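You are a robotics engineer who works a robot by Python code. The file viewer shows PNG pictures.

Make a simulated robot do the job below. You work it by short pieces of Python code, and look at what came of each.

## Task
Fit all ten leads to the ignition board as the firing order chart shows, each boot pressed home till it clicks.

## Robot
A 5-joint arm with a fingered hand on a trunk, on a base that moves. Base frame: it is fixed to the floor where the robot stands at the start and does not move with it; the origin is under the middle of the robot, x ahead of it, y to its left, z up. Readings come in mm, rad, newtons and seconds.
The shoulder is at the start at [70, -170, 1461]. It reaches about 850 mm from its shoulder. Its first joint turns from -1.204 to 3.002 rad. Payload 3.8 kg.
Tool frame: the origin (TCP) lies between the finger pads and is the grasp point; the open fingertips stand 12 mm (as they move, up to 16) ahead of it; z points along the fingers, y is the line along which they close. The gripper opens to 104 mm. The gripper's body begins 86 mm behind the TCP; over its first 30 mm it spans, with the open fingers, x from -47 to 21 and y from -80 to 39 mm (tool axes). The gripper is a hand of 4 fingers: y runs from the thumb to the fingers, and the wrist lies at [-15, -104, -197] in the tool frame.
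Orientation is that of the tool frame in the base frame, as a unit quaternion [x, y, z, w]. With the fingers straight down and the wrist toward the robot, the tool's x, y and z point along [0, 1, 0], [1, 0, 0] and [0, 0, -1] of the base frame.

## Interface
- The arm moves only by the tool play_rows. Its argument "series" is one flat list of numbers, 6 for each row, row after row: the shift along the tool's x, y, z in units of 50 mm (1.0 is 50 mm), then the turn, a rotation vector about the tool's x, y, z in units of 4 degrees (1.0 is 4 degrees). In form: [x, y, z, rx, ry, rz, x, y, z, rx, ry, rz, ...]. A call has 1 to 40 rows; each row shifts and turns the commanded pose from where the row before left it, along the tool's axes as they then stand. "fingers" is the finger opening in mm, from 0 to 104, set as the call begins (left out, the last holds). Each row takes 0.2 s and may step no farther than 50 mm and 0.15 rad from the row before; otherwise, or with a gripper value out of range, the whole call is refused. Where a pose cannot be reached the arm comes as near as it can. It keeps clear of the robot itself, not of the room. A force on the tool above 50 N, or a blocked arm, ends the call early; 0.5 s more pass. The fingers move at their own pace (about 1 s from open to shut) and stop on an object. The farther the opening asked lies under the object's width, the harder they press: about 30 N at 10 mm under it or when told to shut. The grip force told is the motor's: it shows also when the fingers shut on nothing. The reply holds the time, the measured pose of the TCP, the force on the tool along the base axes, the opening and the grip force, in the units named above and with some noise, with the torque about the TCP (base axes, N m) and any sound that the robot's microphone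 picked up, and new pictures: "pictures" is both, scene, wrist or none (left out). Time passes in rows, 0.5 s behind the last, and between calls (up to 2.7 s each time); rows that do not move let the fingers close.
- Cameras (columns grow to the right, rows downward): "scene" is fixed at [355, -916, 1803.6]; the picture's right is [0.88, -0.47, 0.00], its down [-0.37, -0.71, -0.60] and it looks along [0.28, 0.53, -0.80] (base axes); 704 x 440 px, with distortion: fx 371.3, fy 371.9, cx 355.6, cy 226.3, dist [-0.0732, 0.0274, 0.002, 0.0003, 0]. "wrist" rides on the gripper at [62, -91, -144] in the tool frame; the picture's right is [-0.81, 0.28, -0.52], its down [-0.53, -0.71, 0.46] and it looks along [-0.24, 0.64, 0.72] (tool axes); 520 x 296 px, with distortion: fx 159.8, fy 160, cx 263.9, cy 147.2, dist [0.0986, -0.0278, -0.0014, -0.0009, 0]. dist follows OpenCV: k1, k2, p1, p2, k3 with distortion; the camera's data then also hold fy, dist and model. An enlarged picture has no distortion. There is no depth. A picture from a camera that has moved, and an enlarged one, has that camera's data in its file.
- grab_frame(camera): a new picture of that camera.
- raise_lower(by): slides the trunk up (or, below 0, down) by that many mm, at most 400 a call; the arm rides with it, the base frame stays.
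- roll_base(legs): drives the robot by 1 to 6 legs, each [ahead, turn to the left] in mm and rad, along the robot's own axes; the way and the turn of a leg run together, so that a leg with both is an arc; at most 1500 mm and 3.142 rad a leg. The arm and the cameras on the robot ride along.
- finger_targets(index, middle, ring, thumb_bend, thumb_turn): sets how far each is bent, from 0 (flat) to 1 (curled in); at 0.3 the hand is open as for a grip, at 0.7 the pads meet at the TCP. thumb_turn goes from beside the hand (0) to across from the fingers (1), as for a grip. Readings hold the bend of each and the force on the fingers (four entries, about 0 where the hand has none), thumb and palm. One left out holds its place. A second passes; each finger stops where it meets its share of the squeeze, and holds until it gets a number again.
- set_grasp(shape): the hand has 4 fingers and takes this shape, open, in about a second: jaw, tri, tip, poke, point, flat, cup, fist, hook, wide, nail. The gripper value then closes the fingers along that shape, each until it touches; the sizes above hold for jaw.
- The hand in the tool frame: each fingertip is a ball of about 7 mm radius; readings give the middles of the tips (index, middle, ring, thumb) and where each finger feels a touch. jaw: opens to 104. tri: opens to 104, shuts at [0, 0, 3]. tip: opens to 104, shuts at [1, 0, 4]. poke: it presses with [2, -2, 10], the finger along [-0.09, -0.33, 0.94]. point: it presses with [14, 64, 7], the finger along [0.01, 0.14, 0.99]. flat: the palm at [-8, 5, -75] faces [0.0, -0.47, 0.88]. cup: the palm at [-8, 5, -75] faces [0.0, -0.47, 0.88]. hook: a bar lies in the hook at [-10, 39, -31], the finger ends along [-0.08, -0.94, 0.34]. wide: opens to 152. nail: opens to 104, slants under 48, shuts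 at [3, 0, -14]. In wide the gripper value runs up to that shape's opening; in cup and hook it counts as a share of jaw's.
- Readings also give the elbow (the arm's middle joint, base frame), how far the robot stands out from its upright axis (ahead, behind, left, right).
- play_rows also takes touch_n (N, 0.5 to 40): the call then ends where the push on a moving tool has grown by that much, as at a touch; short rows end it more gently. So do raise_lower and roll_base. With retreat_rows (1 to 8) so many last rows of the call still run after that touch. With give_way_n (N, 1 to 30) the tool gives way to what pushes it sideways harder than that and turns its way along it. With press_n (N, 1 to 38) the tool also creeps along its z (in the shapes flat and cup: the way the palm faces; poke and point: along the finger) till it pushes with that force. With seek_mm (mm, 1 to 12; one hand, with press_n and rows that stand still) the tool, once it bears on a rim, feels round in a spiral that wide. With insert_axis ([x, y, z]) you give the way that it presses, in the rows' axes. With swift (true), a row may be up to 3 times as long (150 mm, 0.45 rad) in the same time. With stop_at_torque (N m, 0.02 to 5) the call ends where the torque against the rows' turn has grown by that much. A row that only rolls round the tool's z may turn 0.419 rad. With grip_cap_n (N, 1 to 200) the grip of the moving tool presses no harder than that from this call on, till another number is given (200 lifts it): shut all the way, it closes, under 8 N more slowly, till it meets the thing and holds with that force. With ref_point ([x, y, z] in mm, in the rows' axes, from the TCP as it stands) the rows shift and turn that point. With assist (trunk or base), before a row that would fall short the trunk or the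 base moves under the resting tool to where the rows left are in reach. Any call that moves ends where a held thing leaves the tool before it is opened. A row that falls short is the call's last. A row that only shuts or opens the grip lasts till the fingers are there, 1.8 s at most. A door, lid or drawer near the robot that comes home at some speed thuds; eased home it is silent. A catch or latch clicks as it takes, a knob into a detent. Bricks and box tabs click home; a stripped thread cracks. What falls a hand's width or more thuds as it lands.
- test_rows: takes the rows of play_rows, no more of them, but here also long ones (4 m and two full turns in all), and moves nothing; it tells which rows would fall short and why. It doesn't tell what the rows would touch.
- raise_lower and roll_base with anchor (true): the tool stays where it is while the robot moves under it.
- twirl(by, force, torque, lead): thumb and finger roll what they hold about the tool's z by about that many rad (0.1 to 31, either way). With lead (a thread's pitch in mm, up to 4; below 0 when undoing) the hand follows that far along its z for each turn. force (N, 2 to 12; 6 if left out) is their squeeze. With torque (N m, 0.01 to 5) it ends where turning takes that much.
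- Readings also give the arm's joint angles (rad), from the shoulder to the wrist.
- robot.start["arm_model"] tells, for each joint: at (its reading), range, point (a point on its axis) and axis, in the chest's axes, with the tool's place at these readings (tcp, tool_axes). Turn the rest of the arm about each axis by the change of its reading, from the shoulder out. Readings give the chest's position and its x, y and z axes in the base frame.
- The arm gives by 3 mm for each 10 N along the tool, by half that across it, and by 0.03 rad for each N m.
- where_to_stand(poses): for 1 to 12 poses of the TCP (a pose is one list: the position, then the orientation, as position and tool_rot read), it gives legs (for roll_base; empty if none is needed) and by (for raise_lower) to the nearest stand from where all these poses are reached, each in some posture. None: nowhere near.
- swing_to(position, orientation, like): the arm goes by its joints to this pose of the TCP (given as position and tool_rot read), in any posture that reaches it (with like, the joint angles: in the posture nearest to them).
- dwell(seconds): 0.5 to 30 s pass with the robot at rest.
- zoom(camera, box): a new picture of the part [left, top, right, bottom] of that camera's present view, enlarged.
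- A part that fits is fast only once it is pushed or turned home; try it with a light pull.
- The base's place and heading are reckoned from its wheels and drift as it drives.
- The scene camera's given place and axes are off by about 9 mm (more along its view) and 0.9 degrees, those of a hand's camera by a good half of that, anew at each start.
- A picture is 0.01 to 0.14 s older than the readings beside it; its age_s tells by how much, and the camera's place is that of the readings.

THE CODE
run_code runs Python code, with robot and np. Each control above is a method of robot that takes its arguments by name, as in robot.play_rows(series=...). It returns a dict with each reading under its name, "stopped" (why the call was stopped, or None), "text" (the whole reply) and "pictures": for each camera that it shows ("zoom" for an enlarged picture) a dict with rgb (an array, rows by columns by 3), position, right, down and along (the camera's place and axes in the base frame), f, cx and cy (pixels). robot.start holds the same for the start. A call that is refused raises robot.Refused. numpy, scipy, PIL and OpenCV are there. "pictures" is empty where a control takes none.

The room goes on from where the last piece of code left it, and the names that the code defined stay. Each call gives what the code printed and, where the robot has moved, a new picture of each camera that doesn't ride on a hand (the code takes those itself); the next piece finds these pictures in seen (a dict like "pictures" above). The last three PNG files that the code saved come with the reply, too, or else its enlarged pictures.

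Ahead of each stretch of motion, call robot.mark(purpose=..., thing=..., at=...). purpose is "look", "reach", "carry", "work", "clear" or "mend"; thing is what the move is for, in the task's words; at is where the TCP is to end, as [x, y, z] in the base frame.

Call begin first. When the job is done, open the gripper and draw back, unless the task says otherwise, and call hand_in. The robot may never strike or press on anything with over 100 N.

Request:
begin()

```text
The code runs in /workdir/runs/start0.
time_s: 0.0
position: [384.7, -317.2, 1092.8]
tool_rot: [0.707, 0.707, -0.001, 0.0]
wrist_force: [-0.2, 0.0, 0.3]
moment: [0.0, -0.02, 0.01]
finger_gap: 103.5
finger_force: 0.1
shape: jaw
bend: [0.3, 0.3, 0.3, 0.3, 0.97]
finger forces: [0.1, 0.0, 0.0, 0.0, 0.0, 0.0]
fingertips: [[5.3, 57.8, 3.8], [-10.3, 58.3, 3.4], [-28.1, 59.2, 0.1], [-0.3, -58.5, 1.9]]
joint angles: [-0.925, 1.953, 0.0, 2.29, 0.0, -0.719, 1.953]
elbow: [190.1, -484.6, 1513.4]
trunk travel left (down, up): [-913.0, 27.0]
robot x, y, heading: [-0.1, 0.7, -0.002]
stands out: [461.0, 272.0, 309.0, 564.0]
chest position: [0.2, -0.7, 1459.5]
chest axes: [[1.0, 0.0, 0.0], [0.0, 1.0, 0.0003], [0.0, -0.0003, 1.0]]
at 0 s; pictures: scene
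```

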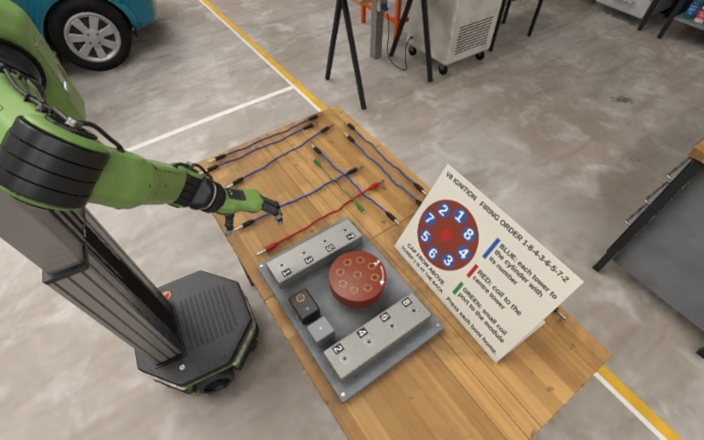

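```python
from PIL import Image
import json
print({k:(v if k!='pictures' and k!='text' else None) for k,v in robot.start.items()})
def save(p,name,scale=1):
    im=Image.fromarray(np.asarray(p['rgb']).astype(np.uint8))
    if scale!=1: im=im.resize((int(im.width*scale),int(im.height*scale)),Image.LANCZOS)
    im.save(name)
def info(p): return {k:(v if k!='rgb' else np.asarray(v).shape) for k,v in p.items()}
z=robot.zoom(camera='scene',box=[390,155,590,365]); save(z['pictures']['zoom'],'chart.png'); print(info(z['pictures']['zoom']))
z=robot.zoom(camera='scene',box=[250,205,450,410]); save(z['pictures']['zoom'],'board.png')
z=robot.zoom(camera='scene',box=[190,100,440,270]); save(z['pictures']['zoom'],'leads.png')
```

```text
{'stopped': None, 'text': None, 'time_s': 0.0, 'position': [384.7, -317.2, 1092.8], 'tool_rot': [0.707, 0.707, -0.001, 0.0], 'wrist_force': [-0.2, 0.0, 0.3], 'moment': [0.0, -0.02, 0.01], 'finger_gap': 103.5, 'finger_force': 0.1, 'shape': 'jaw', 'bend': [0.3, 0.3, 0.3, 0.3, 0.97], 'finger forces': [0.1, 0.0, 0.0, 0.0, 0.0, 0.0], 'fingertips': [[5.3, 57.8, 3.8], [-10.3, 58.3, 3.4], [-28.1, 59.2, 0.1], [-0.3, -58.5, 1.9]], 'joint angles': [-0.925, 1.953, 0.0, 2.29, 0.0, -0.719, 1.953], 'elbow': [190.1, -484.6, 1513.4], 'trunk travel left (down, up)': [-913.0, 27.0], 'robot x, y, heading': [-0.1, 0.7, -0.002], 'stands out': [461.0, 272.0, 309.0, 564.0], 'chest position': [0.2, -0.7, 1459.5], 'chest axes': [[1.0, 0.0, 0.0], [0.0, 1.0, 0.0003], [0.0, -0.0003, 1.0]], 'pictures': None, 'arm_model': {'at': [-0.92468, 1.95337, 0.0, 2.29005, 0.0, -0.71925, 1.95337], 'range': [[-1.15192, 2.96706], [-0.40143, 2.56563], [0.0, 0.0], [0.03491, 2.51327], [0.0, 0.0], [-2.00713, 2.00713], [-3.00197, 3.00197]], 'point': [[69.9, -100.0, 0.1], [69.9, -169.2, 0.1], [100.3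, -263.7, 23.0], [189.0, -484.2, 52.8], [230.7, -449.4, -25.7], [280.1, -331.7, -170.0], [313.2, -331.7, -213.9]], 'axis': [[0.0, -1.0, 0.0003], [-0.6021, 0.0002, 0.7984], [0.0, 0.0, 0.0], [0.7407, 0.3734, 0.5585], [0.0, 0.0, 0.0], [0.7407, 0.3734, 0.5585], [0.6021, -0.0001, -0.7984]], 'slides': [False, False, False, False, False, False, False], 'tcp': [384.6, -316.7, -367.2], 'tool_axes': [[0.0, 1.0, -0.0002], [1.0, 0.0, 0.0003], [0.0003, -0.0002, -1.0]]}}
{'position': array([ 355. , -916. , 1803.6]), 'right': array([ 0.8848, -0.466 ,  0.    ]), 'down': array([-0.3732, -0.7085, -0.5989]), 'along': array([ 0.2791,  0.5299, -0.8008]), 'f': 758.8, 'cx': 69.7, 'cy': 150.4, 'age_s': 0.037, 'rgb': (442, 704, 3)}
at 0 s; pictures: chart.png, board.png, leads.png
```

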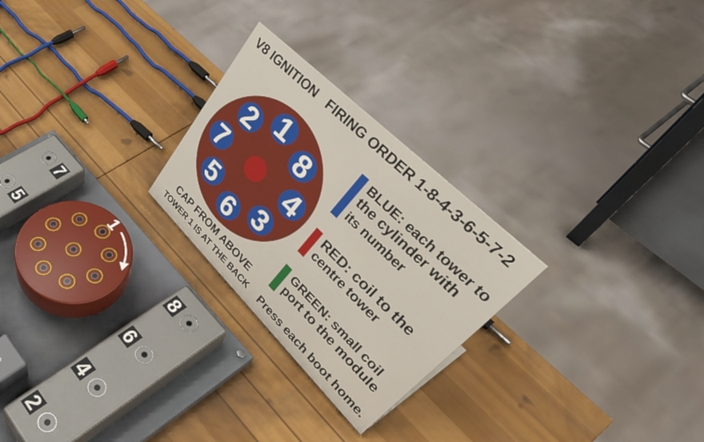

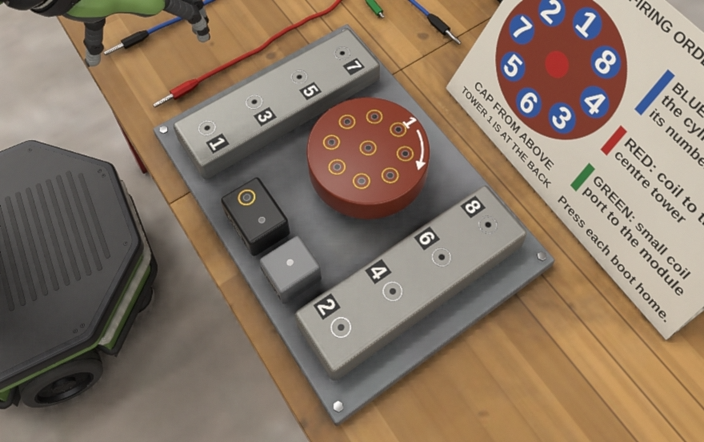

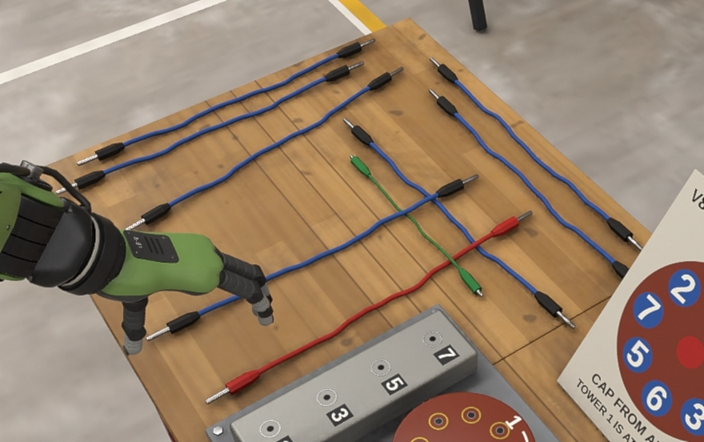

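```python
z=robot.zoom(camera='scene',box=[500,270,620,370]); save(z['pictures']['zoom'],'a.png'); print(info(z['pictures']['zoom']))
z=robot.zoom(camera='scene',box=[300,110,440,230]); save(z['pictures']['zoom'],'b.png')
w=robot.grab_frame(camera='wrist'); save(w['pictures']['wrist'],'w.png',2); print(info(w['pictures']['wrist']))
print(w['text'])
```

```text
{'position': array([ 355. , -916. , 1803.6]), 'right': array([ 0.8848, -0.466 ,  0.    ]), 'down': array([-0.3732, -0.7085, -0.5989]), 'along': array([ 0.2791,  0.5299, -0.8008]), 'f': 1572.6, 'cx': -537.7, 'cy': -186.3, 'age_s': 0.037, 'rgb': (442, 704, 3)}
{'position': array([ 292.4, -254.7, 1237.2]), 'right': array([ 0.2752, -0.8109,  0.5165]), 'down': array([-0.7136, -0.5322, -0.4555]), 'along': array([ 0.6442, -0.2433, -0.7251]), 'f': 159.8, 'cx': 263.9, 'cy': 147.2, 'fy': 160.0, 'dist': array([ 0.0986, -0.0278, -0.0014, -0.0009,  0.    ]), 'model': 'radial', 'age_s': 0.053, 'rgb': (296, 520, 3)}
taken
at 0 s; pictures: a.png, b.png, w.png
```

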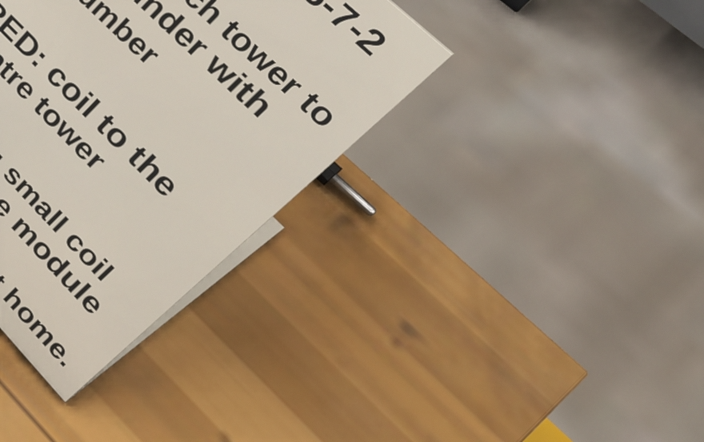

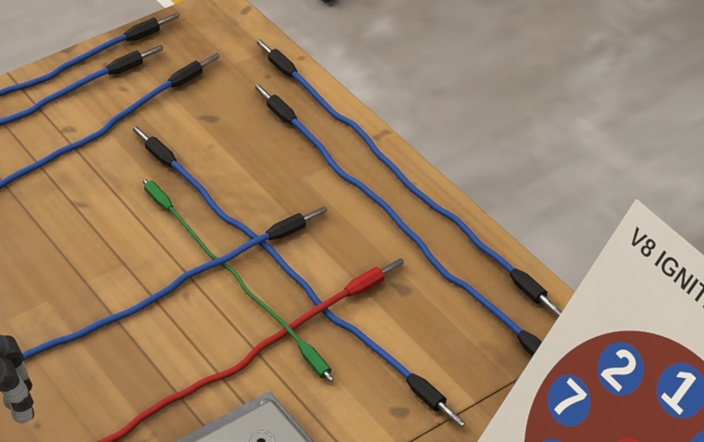

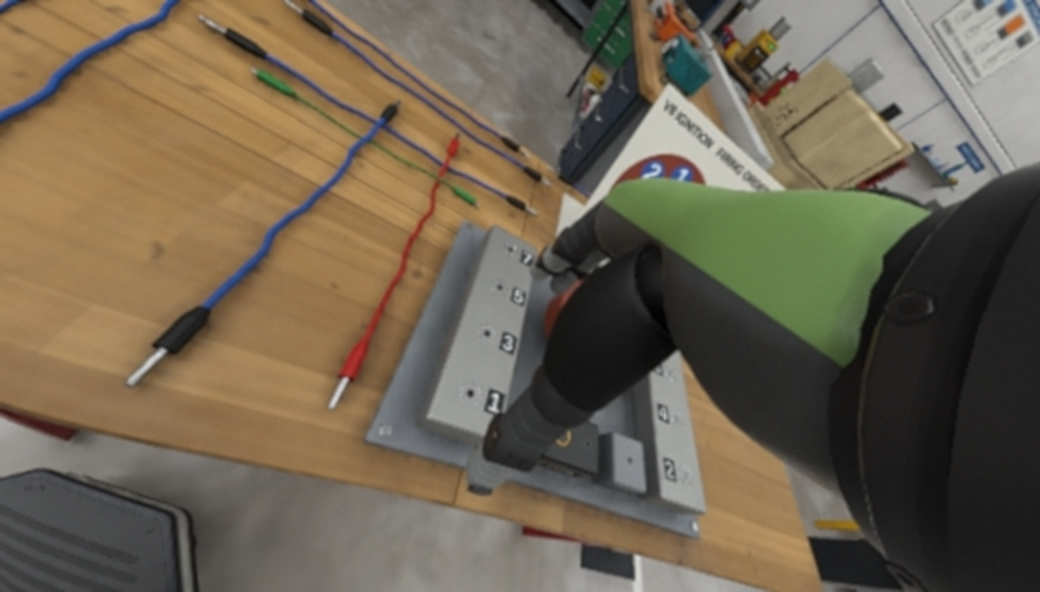

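```python
import cv2, pickle
from scipy.spatial.transform import Rotation as Rot
np.set_printoptions(precision=2,suppress=True,linewidth=160)
def mosaic(camera,box,S=6):
    # undistorted pinhole mosaic, same axes as the camera
    W,H=(704,440) if camera=='scene' else (520,296)
    tw,th=W/S,H/S
    l,t,r,b=box
    nx=int(np.ceil((r-l)/(tw*0.8))); ny=int(np.ceil((b-t)/(th*0.8)))
    tiles=[]
    for j in range(ny):
        for i in range(nx):
            cx=l+(i+.5)*(r-l)/nx; cy=t+(j+.5)*(b-t)/ny
            x0=min(max(cx-tw/2,0),W-tw); y0=min(max(cy-th/2,0),H-th)
            tiles.append(robot.zoom(camera=camera,box=[x0,y0,x0+tw,y0+th])['pictures']['zoom'])
    f=(371.3 if camera=='scene' else 159.8)*S
    ex=[]
    for p in tiles:
        h,w=p['rgb'].shape[:2]
        ex.append([(-p['cx'])/p['f'],(-p['cy'])/p['f'],(w-1-p['cx'])/p['f'],(h-1-p['cy'])/p['f']])
    ex=np.array(ex); x0,y0=ex[:,0].min(),ex[:,1].min(); x1,y1=ex[:,2].max(),ex[:,3].max()
    cx,cy=-x0*f,-y0*f; w=int((x1-x0)*f)+1; h=int((y1-y0)*f)+1
    acc=np.zeros((h,w,3),np.float32); ws=np.zeros((h,w),np.float32)
    for p in tiles:
        s=f/p['f']; M=np.array([[s,0,cx-s*p['cx']],[0,s,cy-s*p['cy']]])
        hh,ww=p['rgb'].shape[:2]
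        wt=np.outer(np.minimum(np.arange(hh),np.arange(hh)[::-1])+.1,np.minimum(np.arange(ww),np.arange(ww)[::-1])+.1).astype(np.float32)
        wt2=cv2.warpAffine(wt,M,(w,h)); acc+=cv2.warpAffine(p['rgb'].astype(np.float32),M,(w,h),flags=cv2.INTER_CUBIC,borderMode=cv2.BORDER_REPLICATE)*wt2[...,None]; ws+=wt2
    img=np.clip(acc/np.maximum(ws,1e-6)[...,None],0,255).astype(np.uint8)
    p=tiles[0]
    return dict(rgb=img,f=f,cx=cx,cy=cy,position=np.mean([q['position'] for q in tiles],0),right=np.mean([q['right'] for q in tiles],0),down=np.mean([q['down'] for q in tiles],0),along=np.mean([q['along'] for q in tiles],0),tiles=[(q['f'],q['cx'],q['cy']) for q in tiles])
import time
t0=time.time()
S0=mosaic('scene',[190,100,620,410]); print(time.time()-t0, info(S0))
save(S0,'S0.png')
W0=mosaic('wrist',[0,0,380,296],S=4); print(time.time()-t0, info(W0))
save(W0,'W0.png')
```

```text
19.89668345451355 {'rgb': (2075, 2878, 3), 'f': 2227.8, 'cx': np.float64(1126.216172353248), 'cy': np.float64(862.8863667216135), 'position': array([ 355. , -916. , 1803.6]), 'right': array([ 0.88, -0.47,  0.  ]), 'down': array([-0.37, -0.71, -0.6 ]), 'along': array([ 0.28,  0.53, -0.8 ]), 'tiles': [(2133.4, 1071.3, 809.3), (2177.7, 570.4, 816.5), (2175.1, 57.7, 816.1), (2128.6, -441.3, 809.0), (2062.6, -918.0, 798.9), (2157.0, 1075.8, 510.0), (2207.6, 571.9, 513.1), (2204.3, 55.5, 512.9), (2150.9, -445.8, 509.7), (2073.9, -920.7, 504.4), (2167.9, 1077.7, 205.0), (2215.7, 571.9, 204.1), (2212.5, 55.2, 203.9), (2161.7, -448.0, 205.0), (2086.8, -926.4, 206.8), (2161.7, 1076.6, -101.0), (2209.2, 571.7, -105.2), (2207.6, 55.6, -105.2), (2157.0, -447.1, -100.6), (2082.5, -924.5, -92.9), (2150.4, 1075.6, -403.0), (2187.8, 570.9, -409.5), (2185.2, 56.8, -409.1), (2143.2, -444.7, -401.7), (2073.9, -922.1,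 -388.1), (2107.3, 1065.3, -691.8), (2150.4, 568.7, -705.0), (2145.5, 60.1, -703.4), (2104.9, -434.9, -691.5), (2068.2, -923.0, -684.1)]}
29.3004367351532 {'rgb': (1185, 1596, 3), 'f': 639.2, 'cx': np.float64(1075.9023394898857), 'cy': np.float64(577.0336783308691), 'position': array([ 292.4, -254.7, 1237.2]), 'right': array([ 0.28, -0.81,  0.52]), 'down': array([-0.71, -0.53, -0.46]), 'along': array([ 0.64, -0.24, -0.73]), 'tiles': [(608.7, 989.0, 549.5), (669.3, 729.7, 576.5), (663.5, 363.2, 579.7), (676.8, -14.4, 586.1), (678.5, 1048.9, 377.1), (656.5, 725.3, 375.6), (654.1, 362.9, 378.4), (654.2, -7.7, 377.8), (673.4, 1041.4, 143.7), (649.5, 723.2, 144.3), (643.3, 361.3, 144.3), (641.9, -3.1, 144.3), (671.8, 1044.4, -90.3), (656.5, 725.9, -88.6), (654.1, 362.9, -90.8), (653.4, -7.4, -90.0), (568.5, 956.9, -246.1), (667.7, 729.7, -289.6), (662.6, 363.3, -292.6), (673.4, -13.4, -298.0)]}
at 0 s; pictures: W0.png
```

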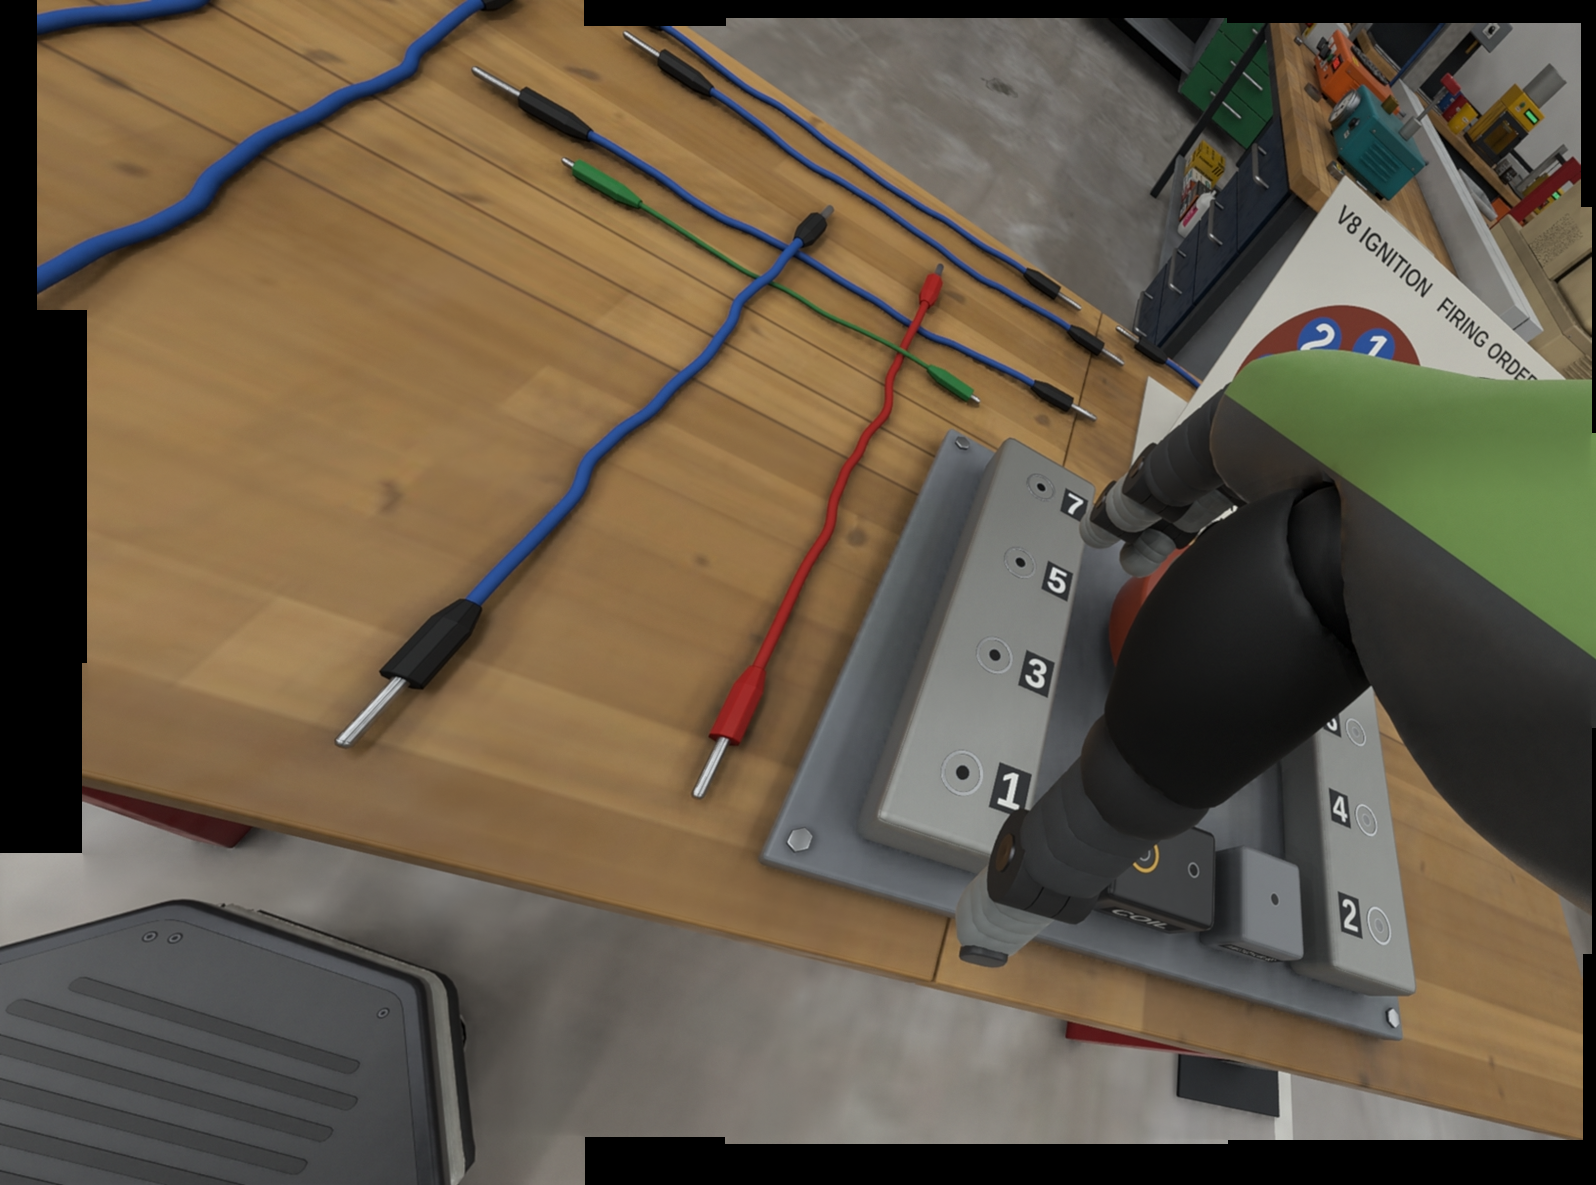

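View /workdir/runs/start0/S0.png

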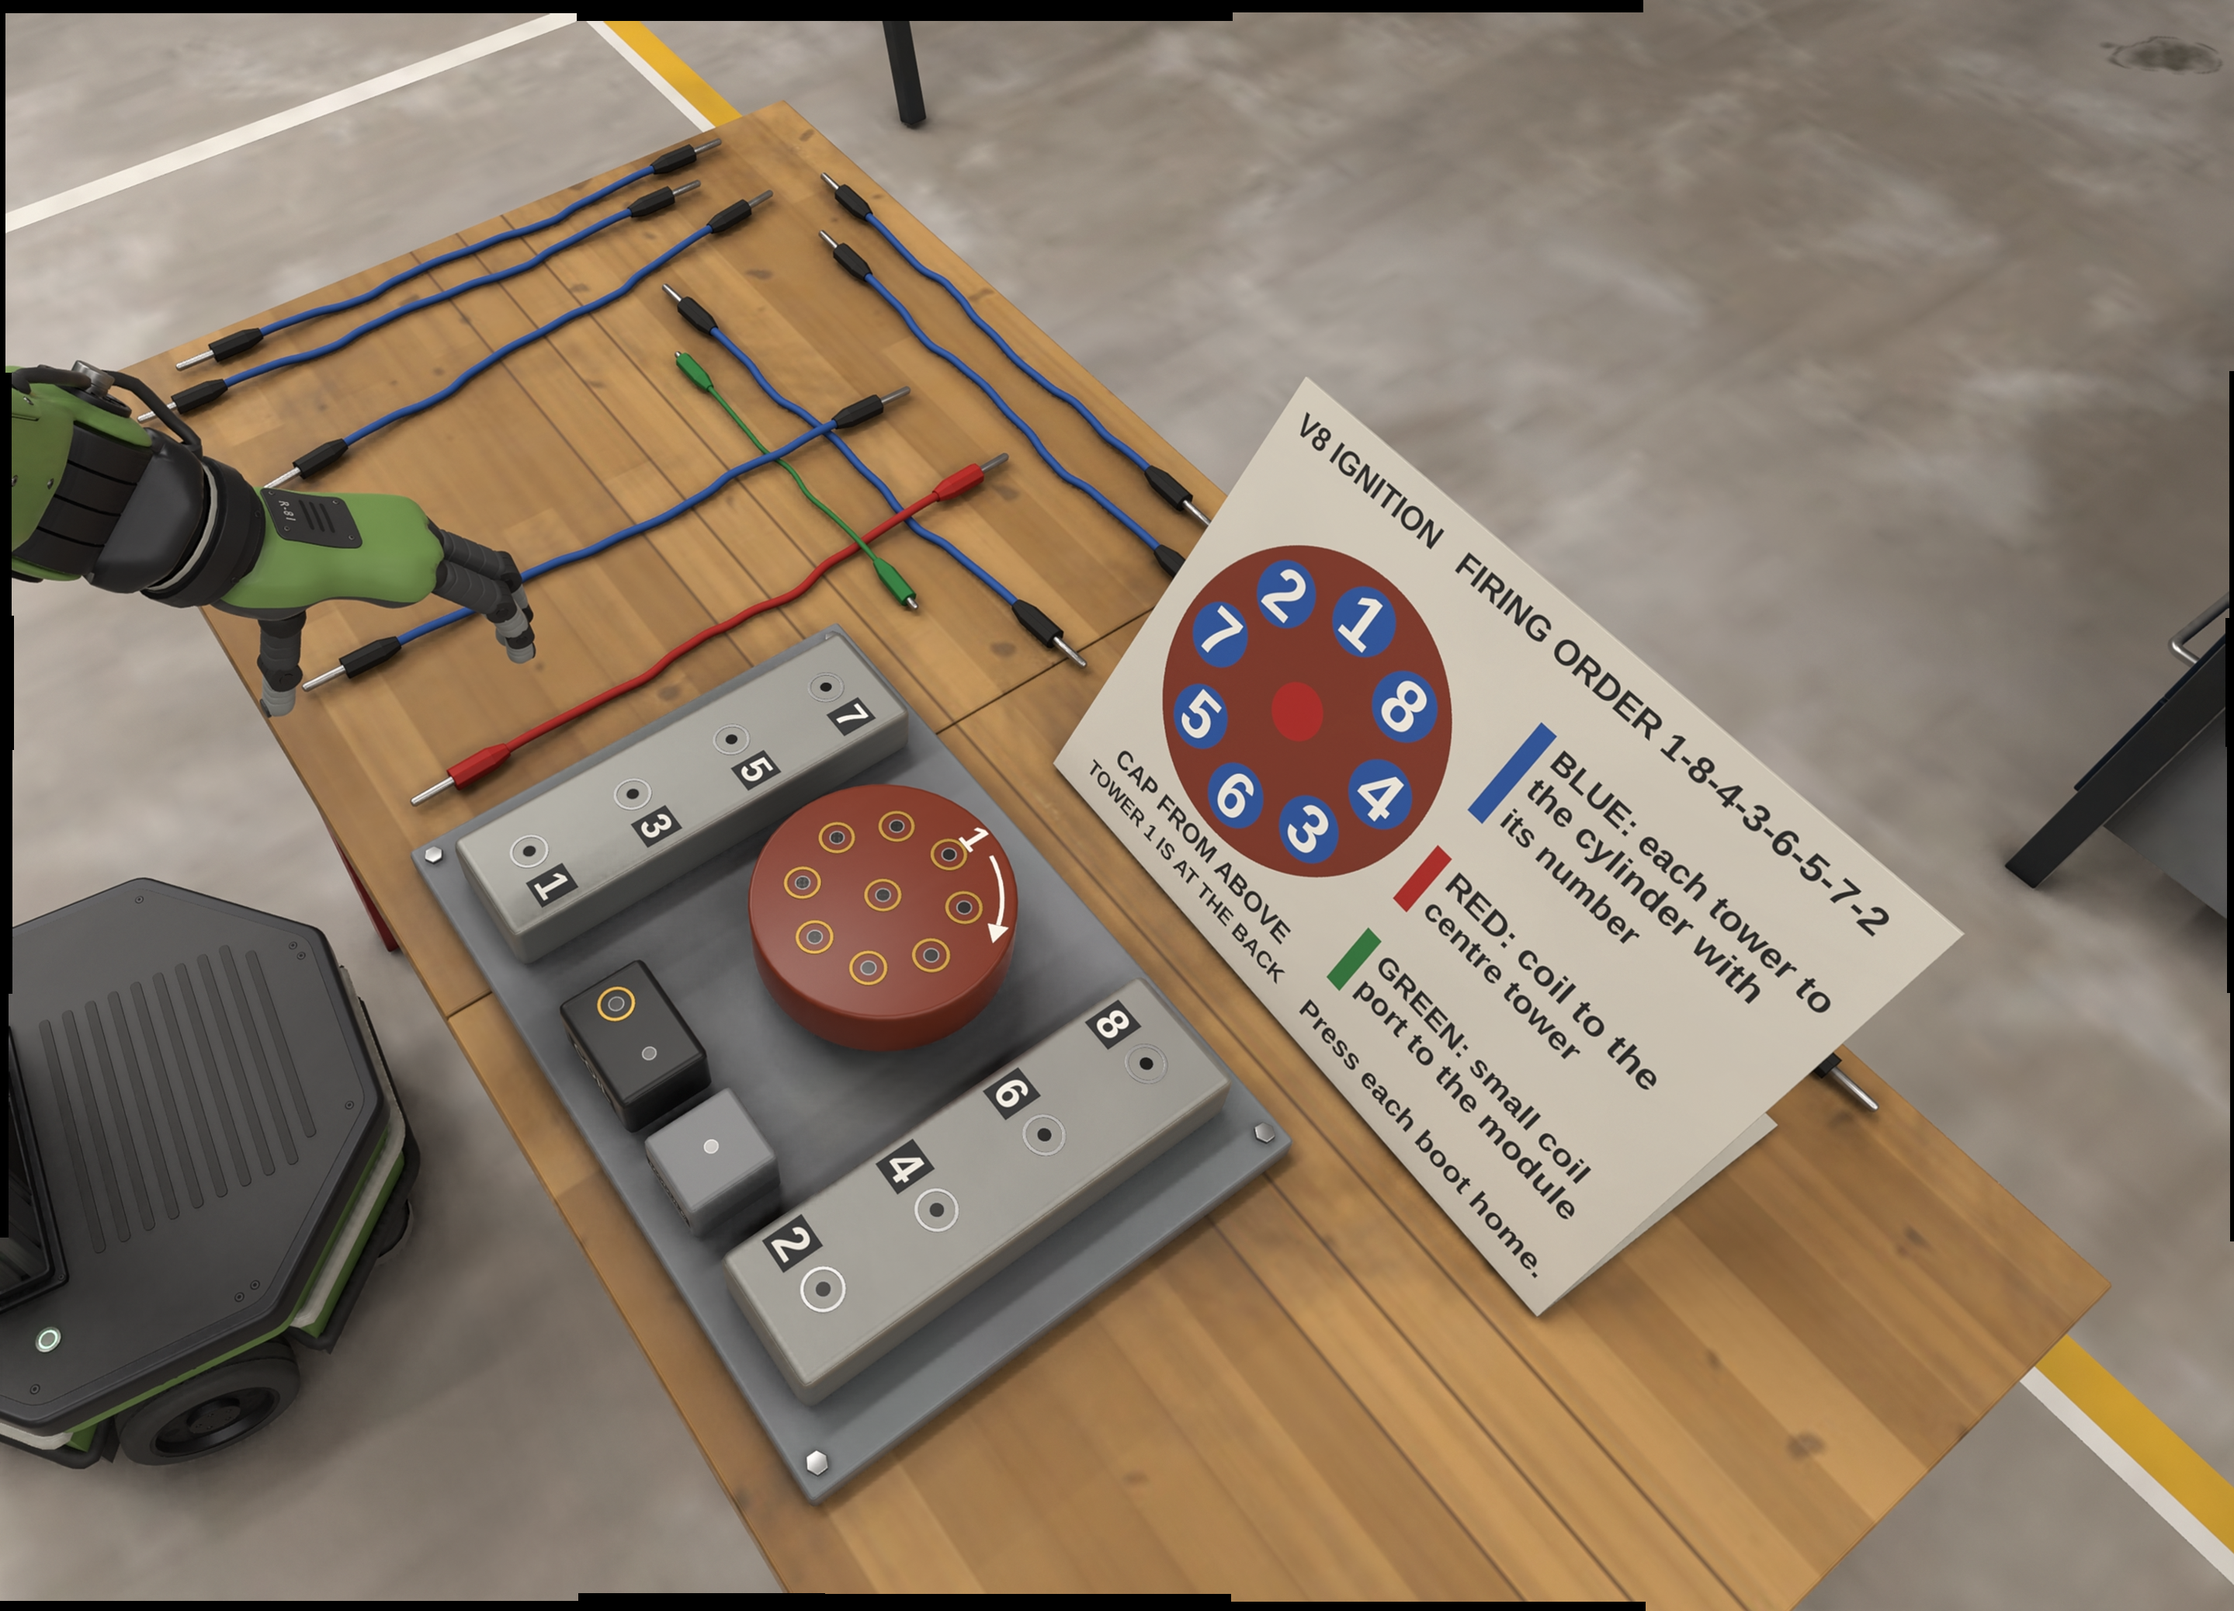

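```python
def ray(p,u,v):
    d=p['right']*(u-p['cx'])/p['f']+p['down']*(v-p['cy'])/p['f']+p['along']; return np.array(p['position'],float),d/np.linalg.norm(d)
def tri(rays):
    A=np.zeros((3,3));b=np.zeros(3)
    for o,d in rays:
        M=np.eye(3)-np.outer(d,d);A+=M;b+=M@o
    X=np.linalg.solve(A,b)
    return X,[float(np.linalg.norm(np.cross(X-o,d))) for o,d in rays]
def onz(p,u,v,z):
    o,d=ray(p,u,v); return o+d*(z-o[2])/d[2]
def proj(p,X):
    X=np.asarray(X,float)-p['position']; z=X@p['along']
    return np.stack([p['cx']+p['f']*(X@p['right'])/z,p['cy']+p['f']*(X@p['down'])/z],-1)
k=2878/2268
C={'c1':((537.5,863.5),(962,772)),'c3':((642,805.5),(994.5,655)),'c5':((742.5,750),(1020,562)),'c7':((838,697),(1041,487)),
'c2':((835.5,1308),(1379,925)),'c4':((951,1227.5),(1366,820)),'c6':((1060,1151),(1355,731)),'coilS':((659,1069),(1193.5,870)),'mod':((722,1163.5),(1274.5,899.5)),
'boltFL':((440,867),(799,839)),'boltFR':((829,1484),(1392,1018)),'redN':((419,814),(697,795)),'redF':((1022,464),(940,267)),'b4N':((310,696),(340,743)),'b4F':((922,396),(830,208)),
'gL':((688,358),(564,161)),'gR':((929,616),(978,401)),'b5L':((675,290),(474,70)),'b5R':((1101,674),(1095,417)),'b6L':((835,236),(625,35)),'chartTL':((1326,382),(1345,178)),
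'knot':((1018,658),(1021,426)),'knot2':((683,704),(857,537))}
for n,(a,b) in C.items():
    X,e=tri([ray(S0,a[0]*k,a[1]*k),ray(W0,*b)]); print(n,X,np.round(e,1))
```

```text
c1 [ 422.06 -345.29  906.38] [0.9 0.9]
c3 [ 493.87 -335.52  906.57] [2.3 2.3]
c5 [ 565.75 -325.65  906.59] [3.4 3.4]
c7 [ 636.88 -316.06  906.99] [4.3 4.3]
c2 [ 461.45 -661.19  914.64] [1.9 1.9]
c4 [ 532.77 -651.71  913.26] [2.3 2.3]
c6 [ 604.63 -641.73  912.11] [3.3 3.3]
coilS [ 433.72 -501.5   912.08] [1.2 1.2]
mod [ 441.9  -566.37  913.1 ] [1.3 1.3]
boltFL [ 369.76 -291.13  860.92] [0.3 0.3]
boltFR [ 424.6  -724.44  873.19] [1.5 1.5]
redN [ 371.24 -236.15  844.61] [0.2 0.2]
redF [ 877.73 -141.17  845.11] [7.1 7.1]
b4N [334.71 -96.35 826.22] [1.8 1.8]
b4F [845.67 -40.45 845.32] [8.1 8.1]
gL [702.03  87.81 841.78] [8.1 8.1]
gR [ 743.78 -242.25  847.94] [5.3 5.3]
b5L [723.92 166.58 844.36] [9.5 9.5]
b5R [ 821.8  -344.06  852.19] [5.7 5.7]
b6L [871.79 167.15 843.86] [9.7 9.7]
chartTL [ 910.77 -387.59 1118.99] [4.8 4.8]
knot [ 791.88 -286.33  816.03] [2.1 2.1]
knot2 [ 562.32 -225.46  835.46] [3.5 3.5]
at 0 s; pictures: none, as the robot has not moved
```

```python
def ortho(p,z,x0,x1,y0,y1,s=1.5,grid=100,name=None):
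    # x up, y left
    W=int((y1-y0)*s);H=int((x1-x0)*s)
    uu,vv=np.meshgrid(np.arange(W),np.arange(H))
    P=np.stack([x1-vv/s,y1-uu/s,np.full(uu.shape,z)],-1)
    q=proj(p,P).astype(np.float32)
    im=cv2.remap(p['rgb'],q[...,0],q[...,1],cv2.INTER_LINEAR)
    if grid:
        for x in range(int(np.ceil(x0/grid))*grid,int(x1)+1,grid):
            v=int((x1-x)*s); cv2.line(im,(0,v),(W,v),(255,255,255),1); cv2.putText(im,str(x),(2,v-2),0,.5,(255,255,0),1)
        for y in range(int(np.ceil(y0/grid))*grid,int(y1)+1,grid):
            u=int((y1-y)*s); cv2.line(im,(u,0),(u,H),(255,255,255),1); cv2.putText(im,str(y),(u+2,14),0,.5,(255,255,0),1)
    if name: Image.fromarray(im).save(name)
    return im
ortho(S0,842,250,1100,-1100,550,s=1.1,name='top.png')
AM=robot.start['arm_model']
JI=[0,1,3,5,6]
q00=np.array(AM['at'])[JI]; PT=np.array(AM['point'])[JI]; AX=np.array(AM['axis'])[JI]; AX/=np.linalg.norm(AX,axis=1)[:,None]
RNG=np.array(AM['range'])[JI]
T0=np.array(AM['tcp']); R0=np.array(AM['tool_axes']).T
def rod(a,t):
    K=np.array([[0,-a[2],a[1]],[a[2],0,-a[0]],[-a[1],a[0],0]]); return np.eye(3)+np.sin(t)*K+(1-np.cos(t))*K@K
def fk_chest(q):
    R=np.eye(3);t=np.zeros(3);pts=[];axs=[]
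    for i in range(5):
        pts.append(R@PT[i]+t);axs.append(R@AX[i])
        Ri=rod(AX[i],q[i]-q00[i]); t=t+R@(PT[i]-Ri@PT[i]); R=R@Ri
    return R@T0+t,R@R0,np.array(pts),np.array(axs)
print(fk_chest(q00)); print(fk_chest(np.zeros(5)))
print('last axis in tool',R0.T@AX[4],'wrist in tool',R0.T@(PT[3]-T0),R0.T@(PT[4]-T0))
for s in ([0,0,1,0,0,0],[0,0,3,0,0,0],[2,0,0,0,0,0],[0,2,0,0,0,0],[0,0,0,5,0,0],[0,0,0,0,5,0],[0,0,0,0,0,5],[0,0,0,0,0,-10]):
    r=robot.test_rows(series=s); print(s,r['text'])
```

```text
(array([ 384.6, -316.7, -367.2]), array([[ 0.,  1.,  0.],
       [ 1.,  0., -0.],
       [-0.,  0., -1.]]), array([[  69.9, -100. ,    0.1],
       [  69.9, -169.2,    0.1],
       [ 189. , -484.2,   52.8],
       [ 280.1, -331.7, -170. ],
       [ 313.2, -331.7, -213.9]]), array([[ 0.  , -1.  ,  0.  ],
       [-0.6 ,  0.  ,  0.8 ],
       [ 0.74,  0.37,  0.56],
       [ 0.74,  0.37,  0.56],
       [ 0.6 , -0.  , -0.8 ]]))
(array([  34.76, -154.39, -843.24]), array([[-0. ,  0.8, -0.6],
       [ 1. , -0. , -0. ],
       [-0. , -0.6, -0.8]]), array([[  69.9 , -100.  ,    0.1 ],
       [  69.92, -169.2 ,    0.11],
       [  99.62, -169.3 , -339.46],
       [  70.03, -169.35, -622.86],
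       [  70.04, -169.36, -677.84]]), array([[ 0., -1.,  0.],
       [-1., -0., -0.],
       [ 0., -1.,  0.],
       [ 0., -1.,  0.],
       [ 0., -0., -1.]]))
last axis in tool [0.  0.6 0.8] wrist in tool [ -15.04 -104.44 -197.23] [ -15.03  -71.35 -153.32]
[0, 0, 1, 0, 0, 0] would fall short: row 1 (row 1: the arm can't take that pose from this posture; short by 48.0 mm and 0.0 rad; the last pose is in reach with the trunk moved by -50.0 mm; with assist the robot looks for a place from which the rows are in reach)
fingertips at the last pose, as now bent (base frame): [[443.0, -311.0, 1040.0], [444.0, -328.0, 1039.0], [444.0, -345.0, 1043.0], [326.0, -317.0, 1041.0]]
[0, 0, 3, 0, 0, 0] would fall short: row 1 (row 1: the arm can't take that pose from this posture; short by 148.0 mm and 0.0 rad; the last pose is in reach with the trunk moved by -150.0 mm; with assist the robot looks for a place from which the rows are in reach)
fingertips at the last pose, as now bent (base frame): [[443.0, -311.0, 940.0], [444.0, -328.0, 939.0], [444.0, -345.0, 943.0], [326.0, -317.0, 941.0]]
[2, 0, 0, 0, 0, 0] would fall short: row 1 (row 1: the arm can't take that pose from this posture; short by 97.0 mm and 0.0 rad; no clear posture reaches the last pose from here; it does with the tool turned by [-0.192, 0.192, 0.0] rad about the base axes; with assist the robot looks for a place from which the rows are in reach)
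fingertips at the last pose, as now bent (base frame): [[443.0, -211.0, 1090.0], [444.0, -228.0, 1089.0], [444.0, -245.0, 1093.0], [326.0, -217.0, 1091.0]]
[0, 2, 0, 0, 0, 0] would fall short: row 1 (row 1: the arm can't take that pose from this posture; short by 91.0 mm and 0.0 rad; no clear posture reaches the last pose from here; it does with the base 100.0 mm ahead and 0.0 to the left; with assist the robot looks for a place from which the rows are in reach)
fingertips at the last pose, as now bent (base frame): [[543.0, -311.0, 1090.0], [544.0, -328.0, 1089.0], [544.0, -345.0, 1093.0], [426.0, -317.0, 1091.0]]
[0, 0, 0, 5, 0, 0] would fall short: row 1 (row 1: the arm can't take that pose from this posture; short by 1.0 mm and 0.332 rad; no clear posture reaches the last pose from here; it does with the tool turned by [-0.349, -0.367, 0.122] rad about the base axes; with assist the robot looks for a place from which the rows are in reach)
fingertips at the last pose, as now bent (base frame): [[438.0, -311.0, 1071.0], [439.0, -328.0, 1069.0], [440.0, -345.0, 1073.0], [329.0, -317.0, 1112.0]]
[0, 0, 0, 0, 5, 0] would fall short: row 1 (row 1: the arm can't take that pose from this posture; short by 2.0 mm and 0.314 rad; no clear posture reaches the last pose from here; with assist the robot looks for a place from which the rows are in reach)
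fingertips at the last pose, as now bent (base frame): [[443.0, -310.0, 1093.0], [444.0, -326.0, 1086.0], [444.0, -343.0, 1084.0], [326.0, -316.0, 1091.0]]
[0, 0, 0, 0, 0, 5] would fall short: row 1 (row 1: the arm can't take that pose from this posture; short by 1.0 mm and 0.105 rad; no clear posture reaches the last pose from here; it does with the tool turned by [0.244, -0.087, 0.0] rad about the base axes; with assist the robot looks for a place from which the rows are in reach)
fingertips at the last pose, as now bent (base frame): [[441.0, -331.0, 1090.0], [436.0, -347.0, 1089.0], [431.0, -363.0, 1093.0], [329.0, -297.0, 1091.0]]
[0, 0, 0, 0, 0, -10] would fall short: row 1 (row 1: the arm can't take that pose from this posture; short by 2.0 mm and 0.628 rad; no clear posture reaches the last pose from here; it does with the tool turned by [0.262, -0.017, 0.0] rad about the base axes; with assist the robot looks for a place from which the rows are in reach)
fingertips at the last pose, as now bent (base frame): [[425.0, -275.0, 1090.0], [437.0, -287.0, 1089.0], [448.0, -301.0, 1093.0], [339.0, -355.0, 1091.0]]
at 0 s; pictures: scene, top.png
```

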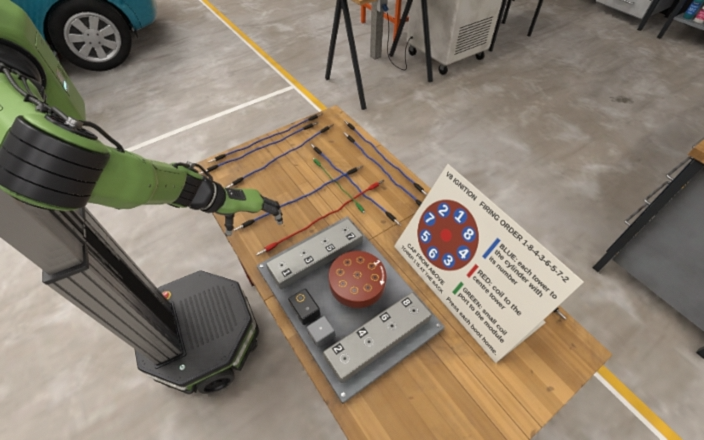

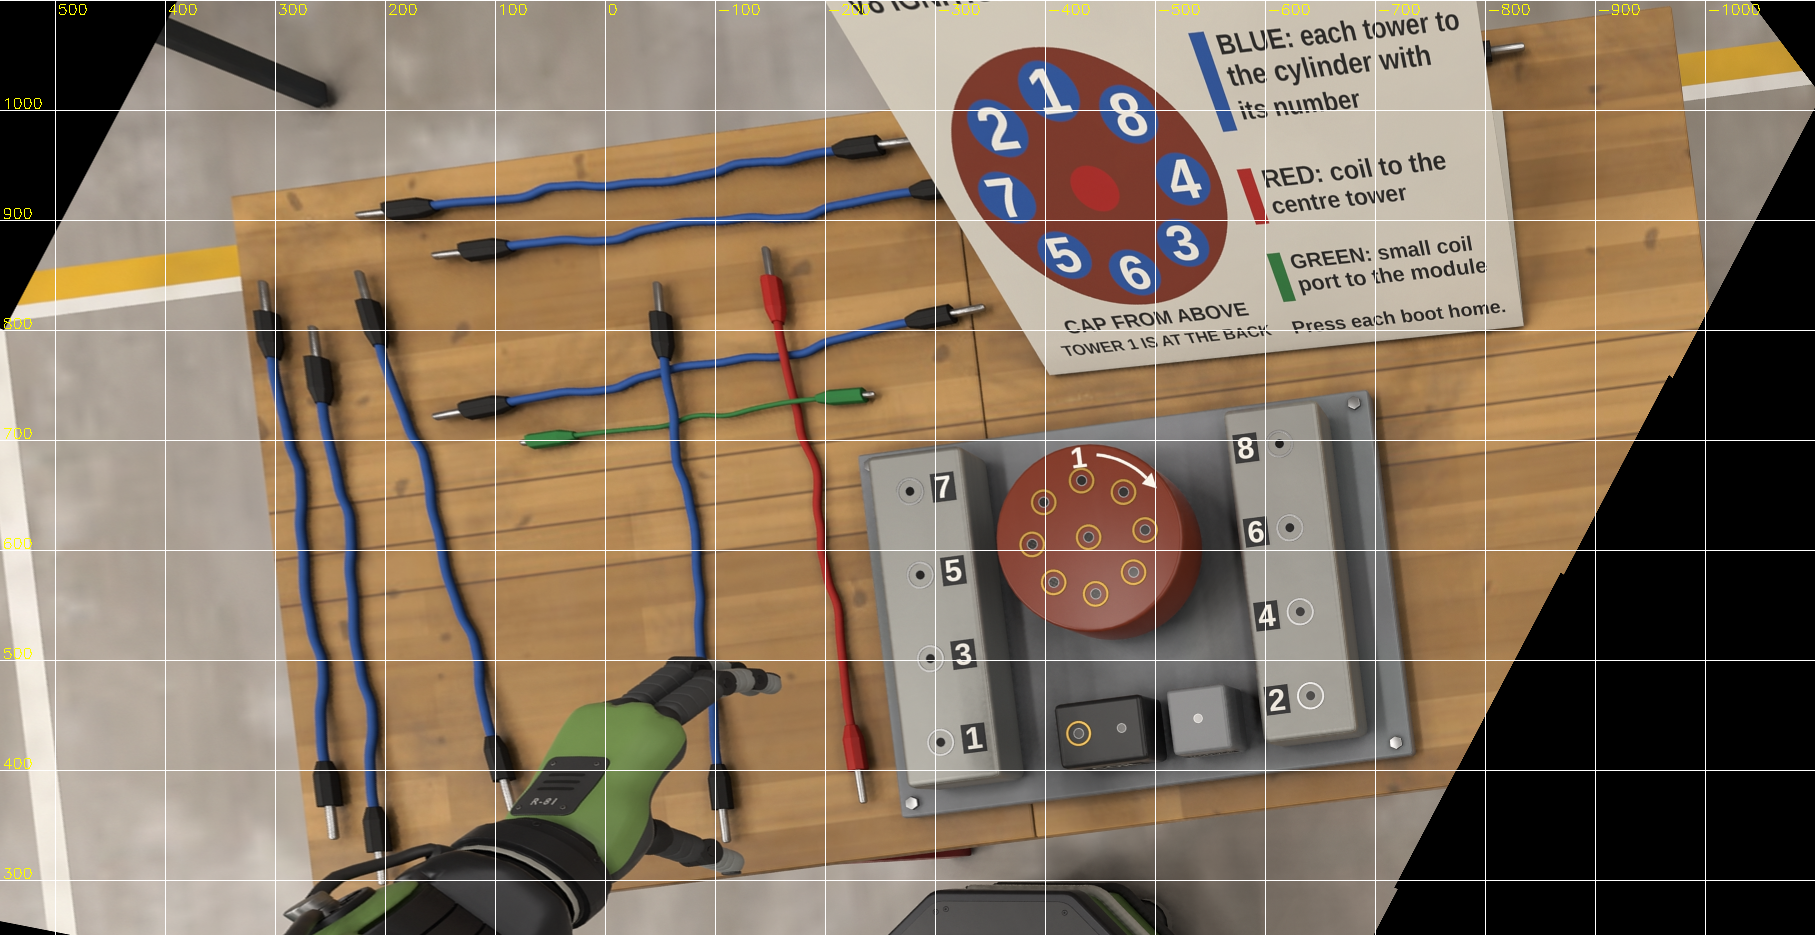

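```python
z=robot.zoom(camera='scene',box=[0,0,400,440]); save(z['pictures']['zoom'],'a.png',1.6); ZS=z['pictures']['zoom']
z=robot.zoom(camera='wrist',box=[50,140,137,200]); save(z['pictures']['zoom'],'b.png',1.6); ZB=z['pictures']['zoom']
z=robot.zoom(camera='wrist',box=[150,150,237,210]); save(z['pictures']['zoom'],'c.png',1.6); ZC=z['pictures']['zoom']
for d in (1,2,3,5,8,12):
    for s in ([0,0,d/50,0,0,0],[d/50,0,0,0,0,0],[0,d/50,0,0,0,0]):
        r=robot.test_rows(series=s); print(s,r['text'][:130].replace('\n',' '))
print({k:v for k,v in r.items() if k!='text'})
```

```text
[0, 0, 0.02, 0, 0, 0] every row is in reach fingertips at the last pose, as now bent (base frame): [[443.0, -311.0, 1089.0], [444.0, -328.0, 1088.0], [4
[0.02, 0, 0, 0, 0, 0] every row is in reach fingertips at the last pose, as now bent (base frame): [[443.0, -310.0, 1090.0], [444.0, -327.0, 1089.0], [4
[0, 0.02, 0, 0, 0, 0] every row is in reach fingertips at the last pose, as now bent (base frame): [[444.0, -311.0, 1090.0], [445.0, -328.0, 1089.0], [4
[0, 0, 0.04, 0, 0, 0] every row is in reach fingertips at the last pose, as now bent (base frame): [[443.0, -311.0, 1088.0], [444.0, -328.0, 1087.0], [4
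[0.04, 0, 0, 0, 0, 0] every row is in reach fingertips at the last pose, as now bent (base frame): [[443.0, -309.0, 1090.0], [444.0, -326.0, 1089.0], [4
[0, 0.04, 0, 0, 0, 0] every row is in reach fingertips at the last pose, as now bent (base frame): [[445.0, -311.0, 1090.0], [446.0, -328.0, 1089.0], [4
[0, 0, 0.06, 0, 0, 0] every row is in reach fingertips at the last pose, as now bent (base frame): [[443.0, -311.0, 1087.0], [444.0, -328.0, 1086.0], [4
[0.06, 0, 0, 0, 0, 0] every row is in reach fingertips at the last pose, as now bent (base frame): [[443.0, -308.0, 1090.0], [444.0, -325.0, 1089.0], [4
[0, 0.06, 0, 0, 0, 0] every row is in reach fingertips at the last pose, as now bent (base frame): [[446.0, -311.0, 1090.0], [447.0, -328.0, 1089.0], [4
[0, 0, 0.1, 0, 0, 0] would fall short: row 1 (row 1: the arm can't take that pose from this posture; short by 4.0 mm and 0.0 rad; no clear posture reac
[0.1, 0, 0, 0, 0, 0] every row is in reach fingertips at the last pose, as now bent (base frame): [[443.0, -306.0, 1090.0], [444.0, -323.0, 1089.0], [4
[0, 0.1, 0, 0, 0, 0] every row is in reach fingertips at the last pose, as now bent (base frame): [[448.0, -311.0, 1090.0], [449.0, -328.0, 1089.0], [4
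[0, 0, 0.16, 0, 0, 0] would fall short: row 1 (row 1: the arm can't take that pose from this posture; short by 7.0 mm and 0.0 rad; no clear posture reac
[0.16, 0, 0, 0, 0, 0] would fall short: row 1 (row 1: the arm can't take that pose from this posture; short by 6.0 mm and 0.0 rad; no clear posture reac
[0, 0.16, 0, 0, 0, 0] every row is in reach fingertips at the last pose, as now bent (base frame): [[451.0, -311.0, 1090.0], [452.0, -328.0, 1089.0], [4
[0, 0, 0.24, 0, 0, 0] would fall short: row 1 (row 1: the arm can't take that pose from this posture; short by 11.0 mm and 0.0 rad; no clear posture rea
[0.24, 0, 0, 0, 0, 0] would fall short: row 1 (row 1: the arm can't take that pose from this posture; short by 10.0 mm and 0.0 rad; no clear posture rea
[0, 0.24, 0, 0, 0, 0] would fall short: row 1 (row 1: the arm can't take that pose from this posture; short by 7.0 mm and 0.0 rad; no clear posture reac
{'stopped': None, 'would fall short': "row 1 (row 1: the arm can't take that pose from this posture; short by 7.0 mm and 0.0 rad; no clear posture reaches the last pose from here; with assist the robot looks for a place from which the rows are in reach)", 'fingertips at the last pose, as now bent (base frame)': [[455.0, -311.0, 1090.0], [456.0, -328.0, 1089.0], [456.0, -345.0, 1093.0], [338.0, -317.0, 1091.0]], 'pictures': {}}
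at 0 s; pictures: scene, a.png, b.png, c.png
```

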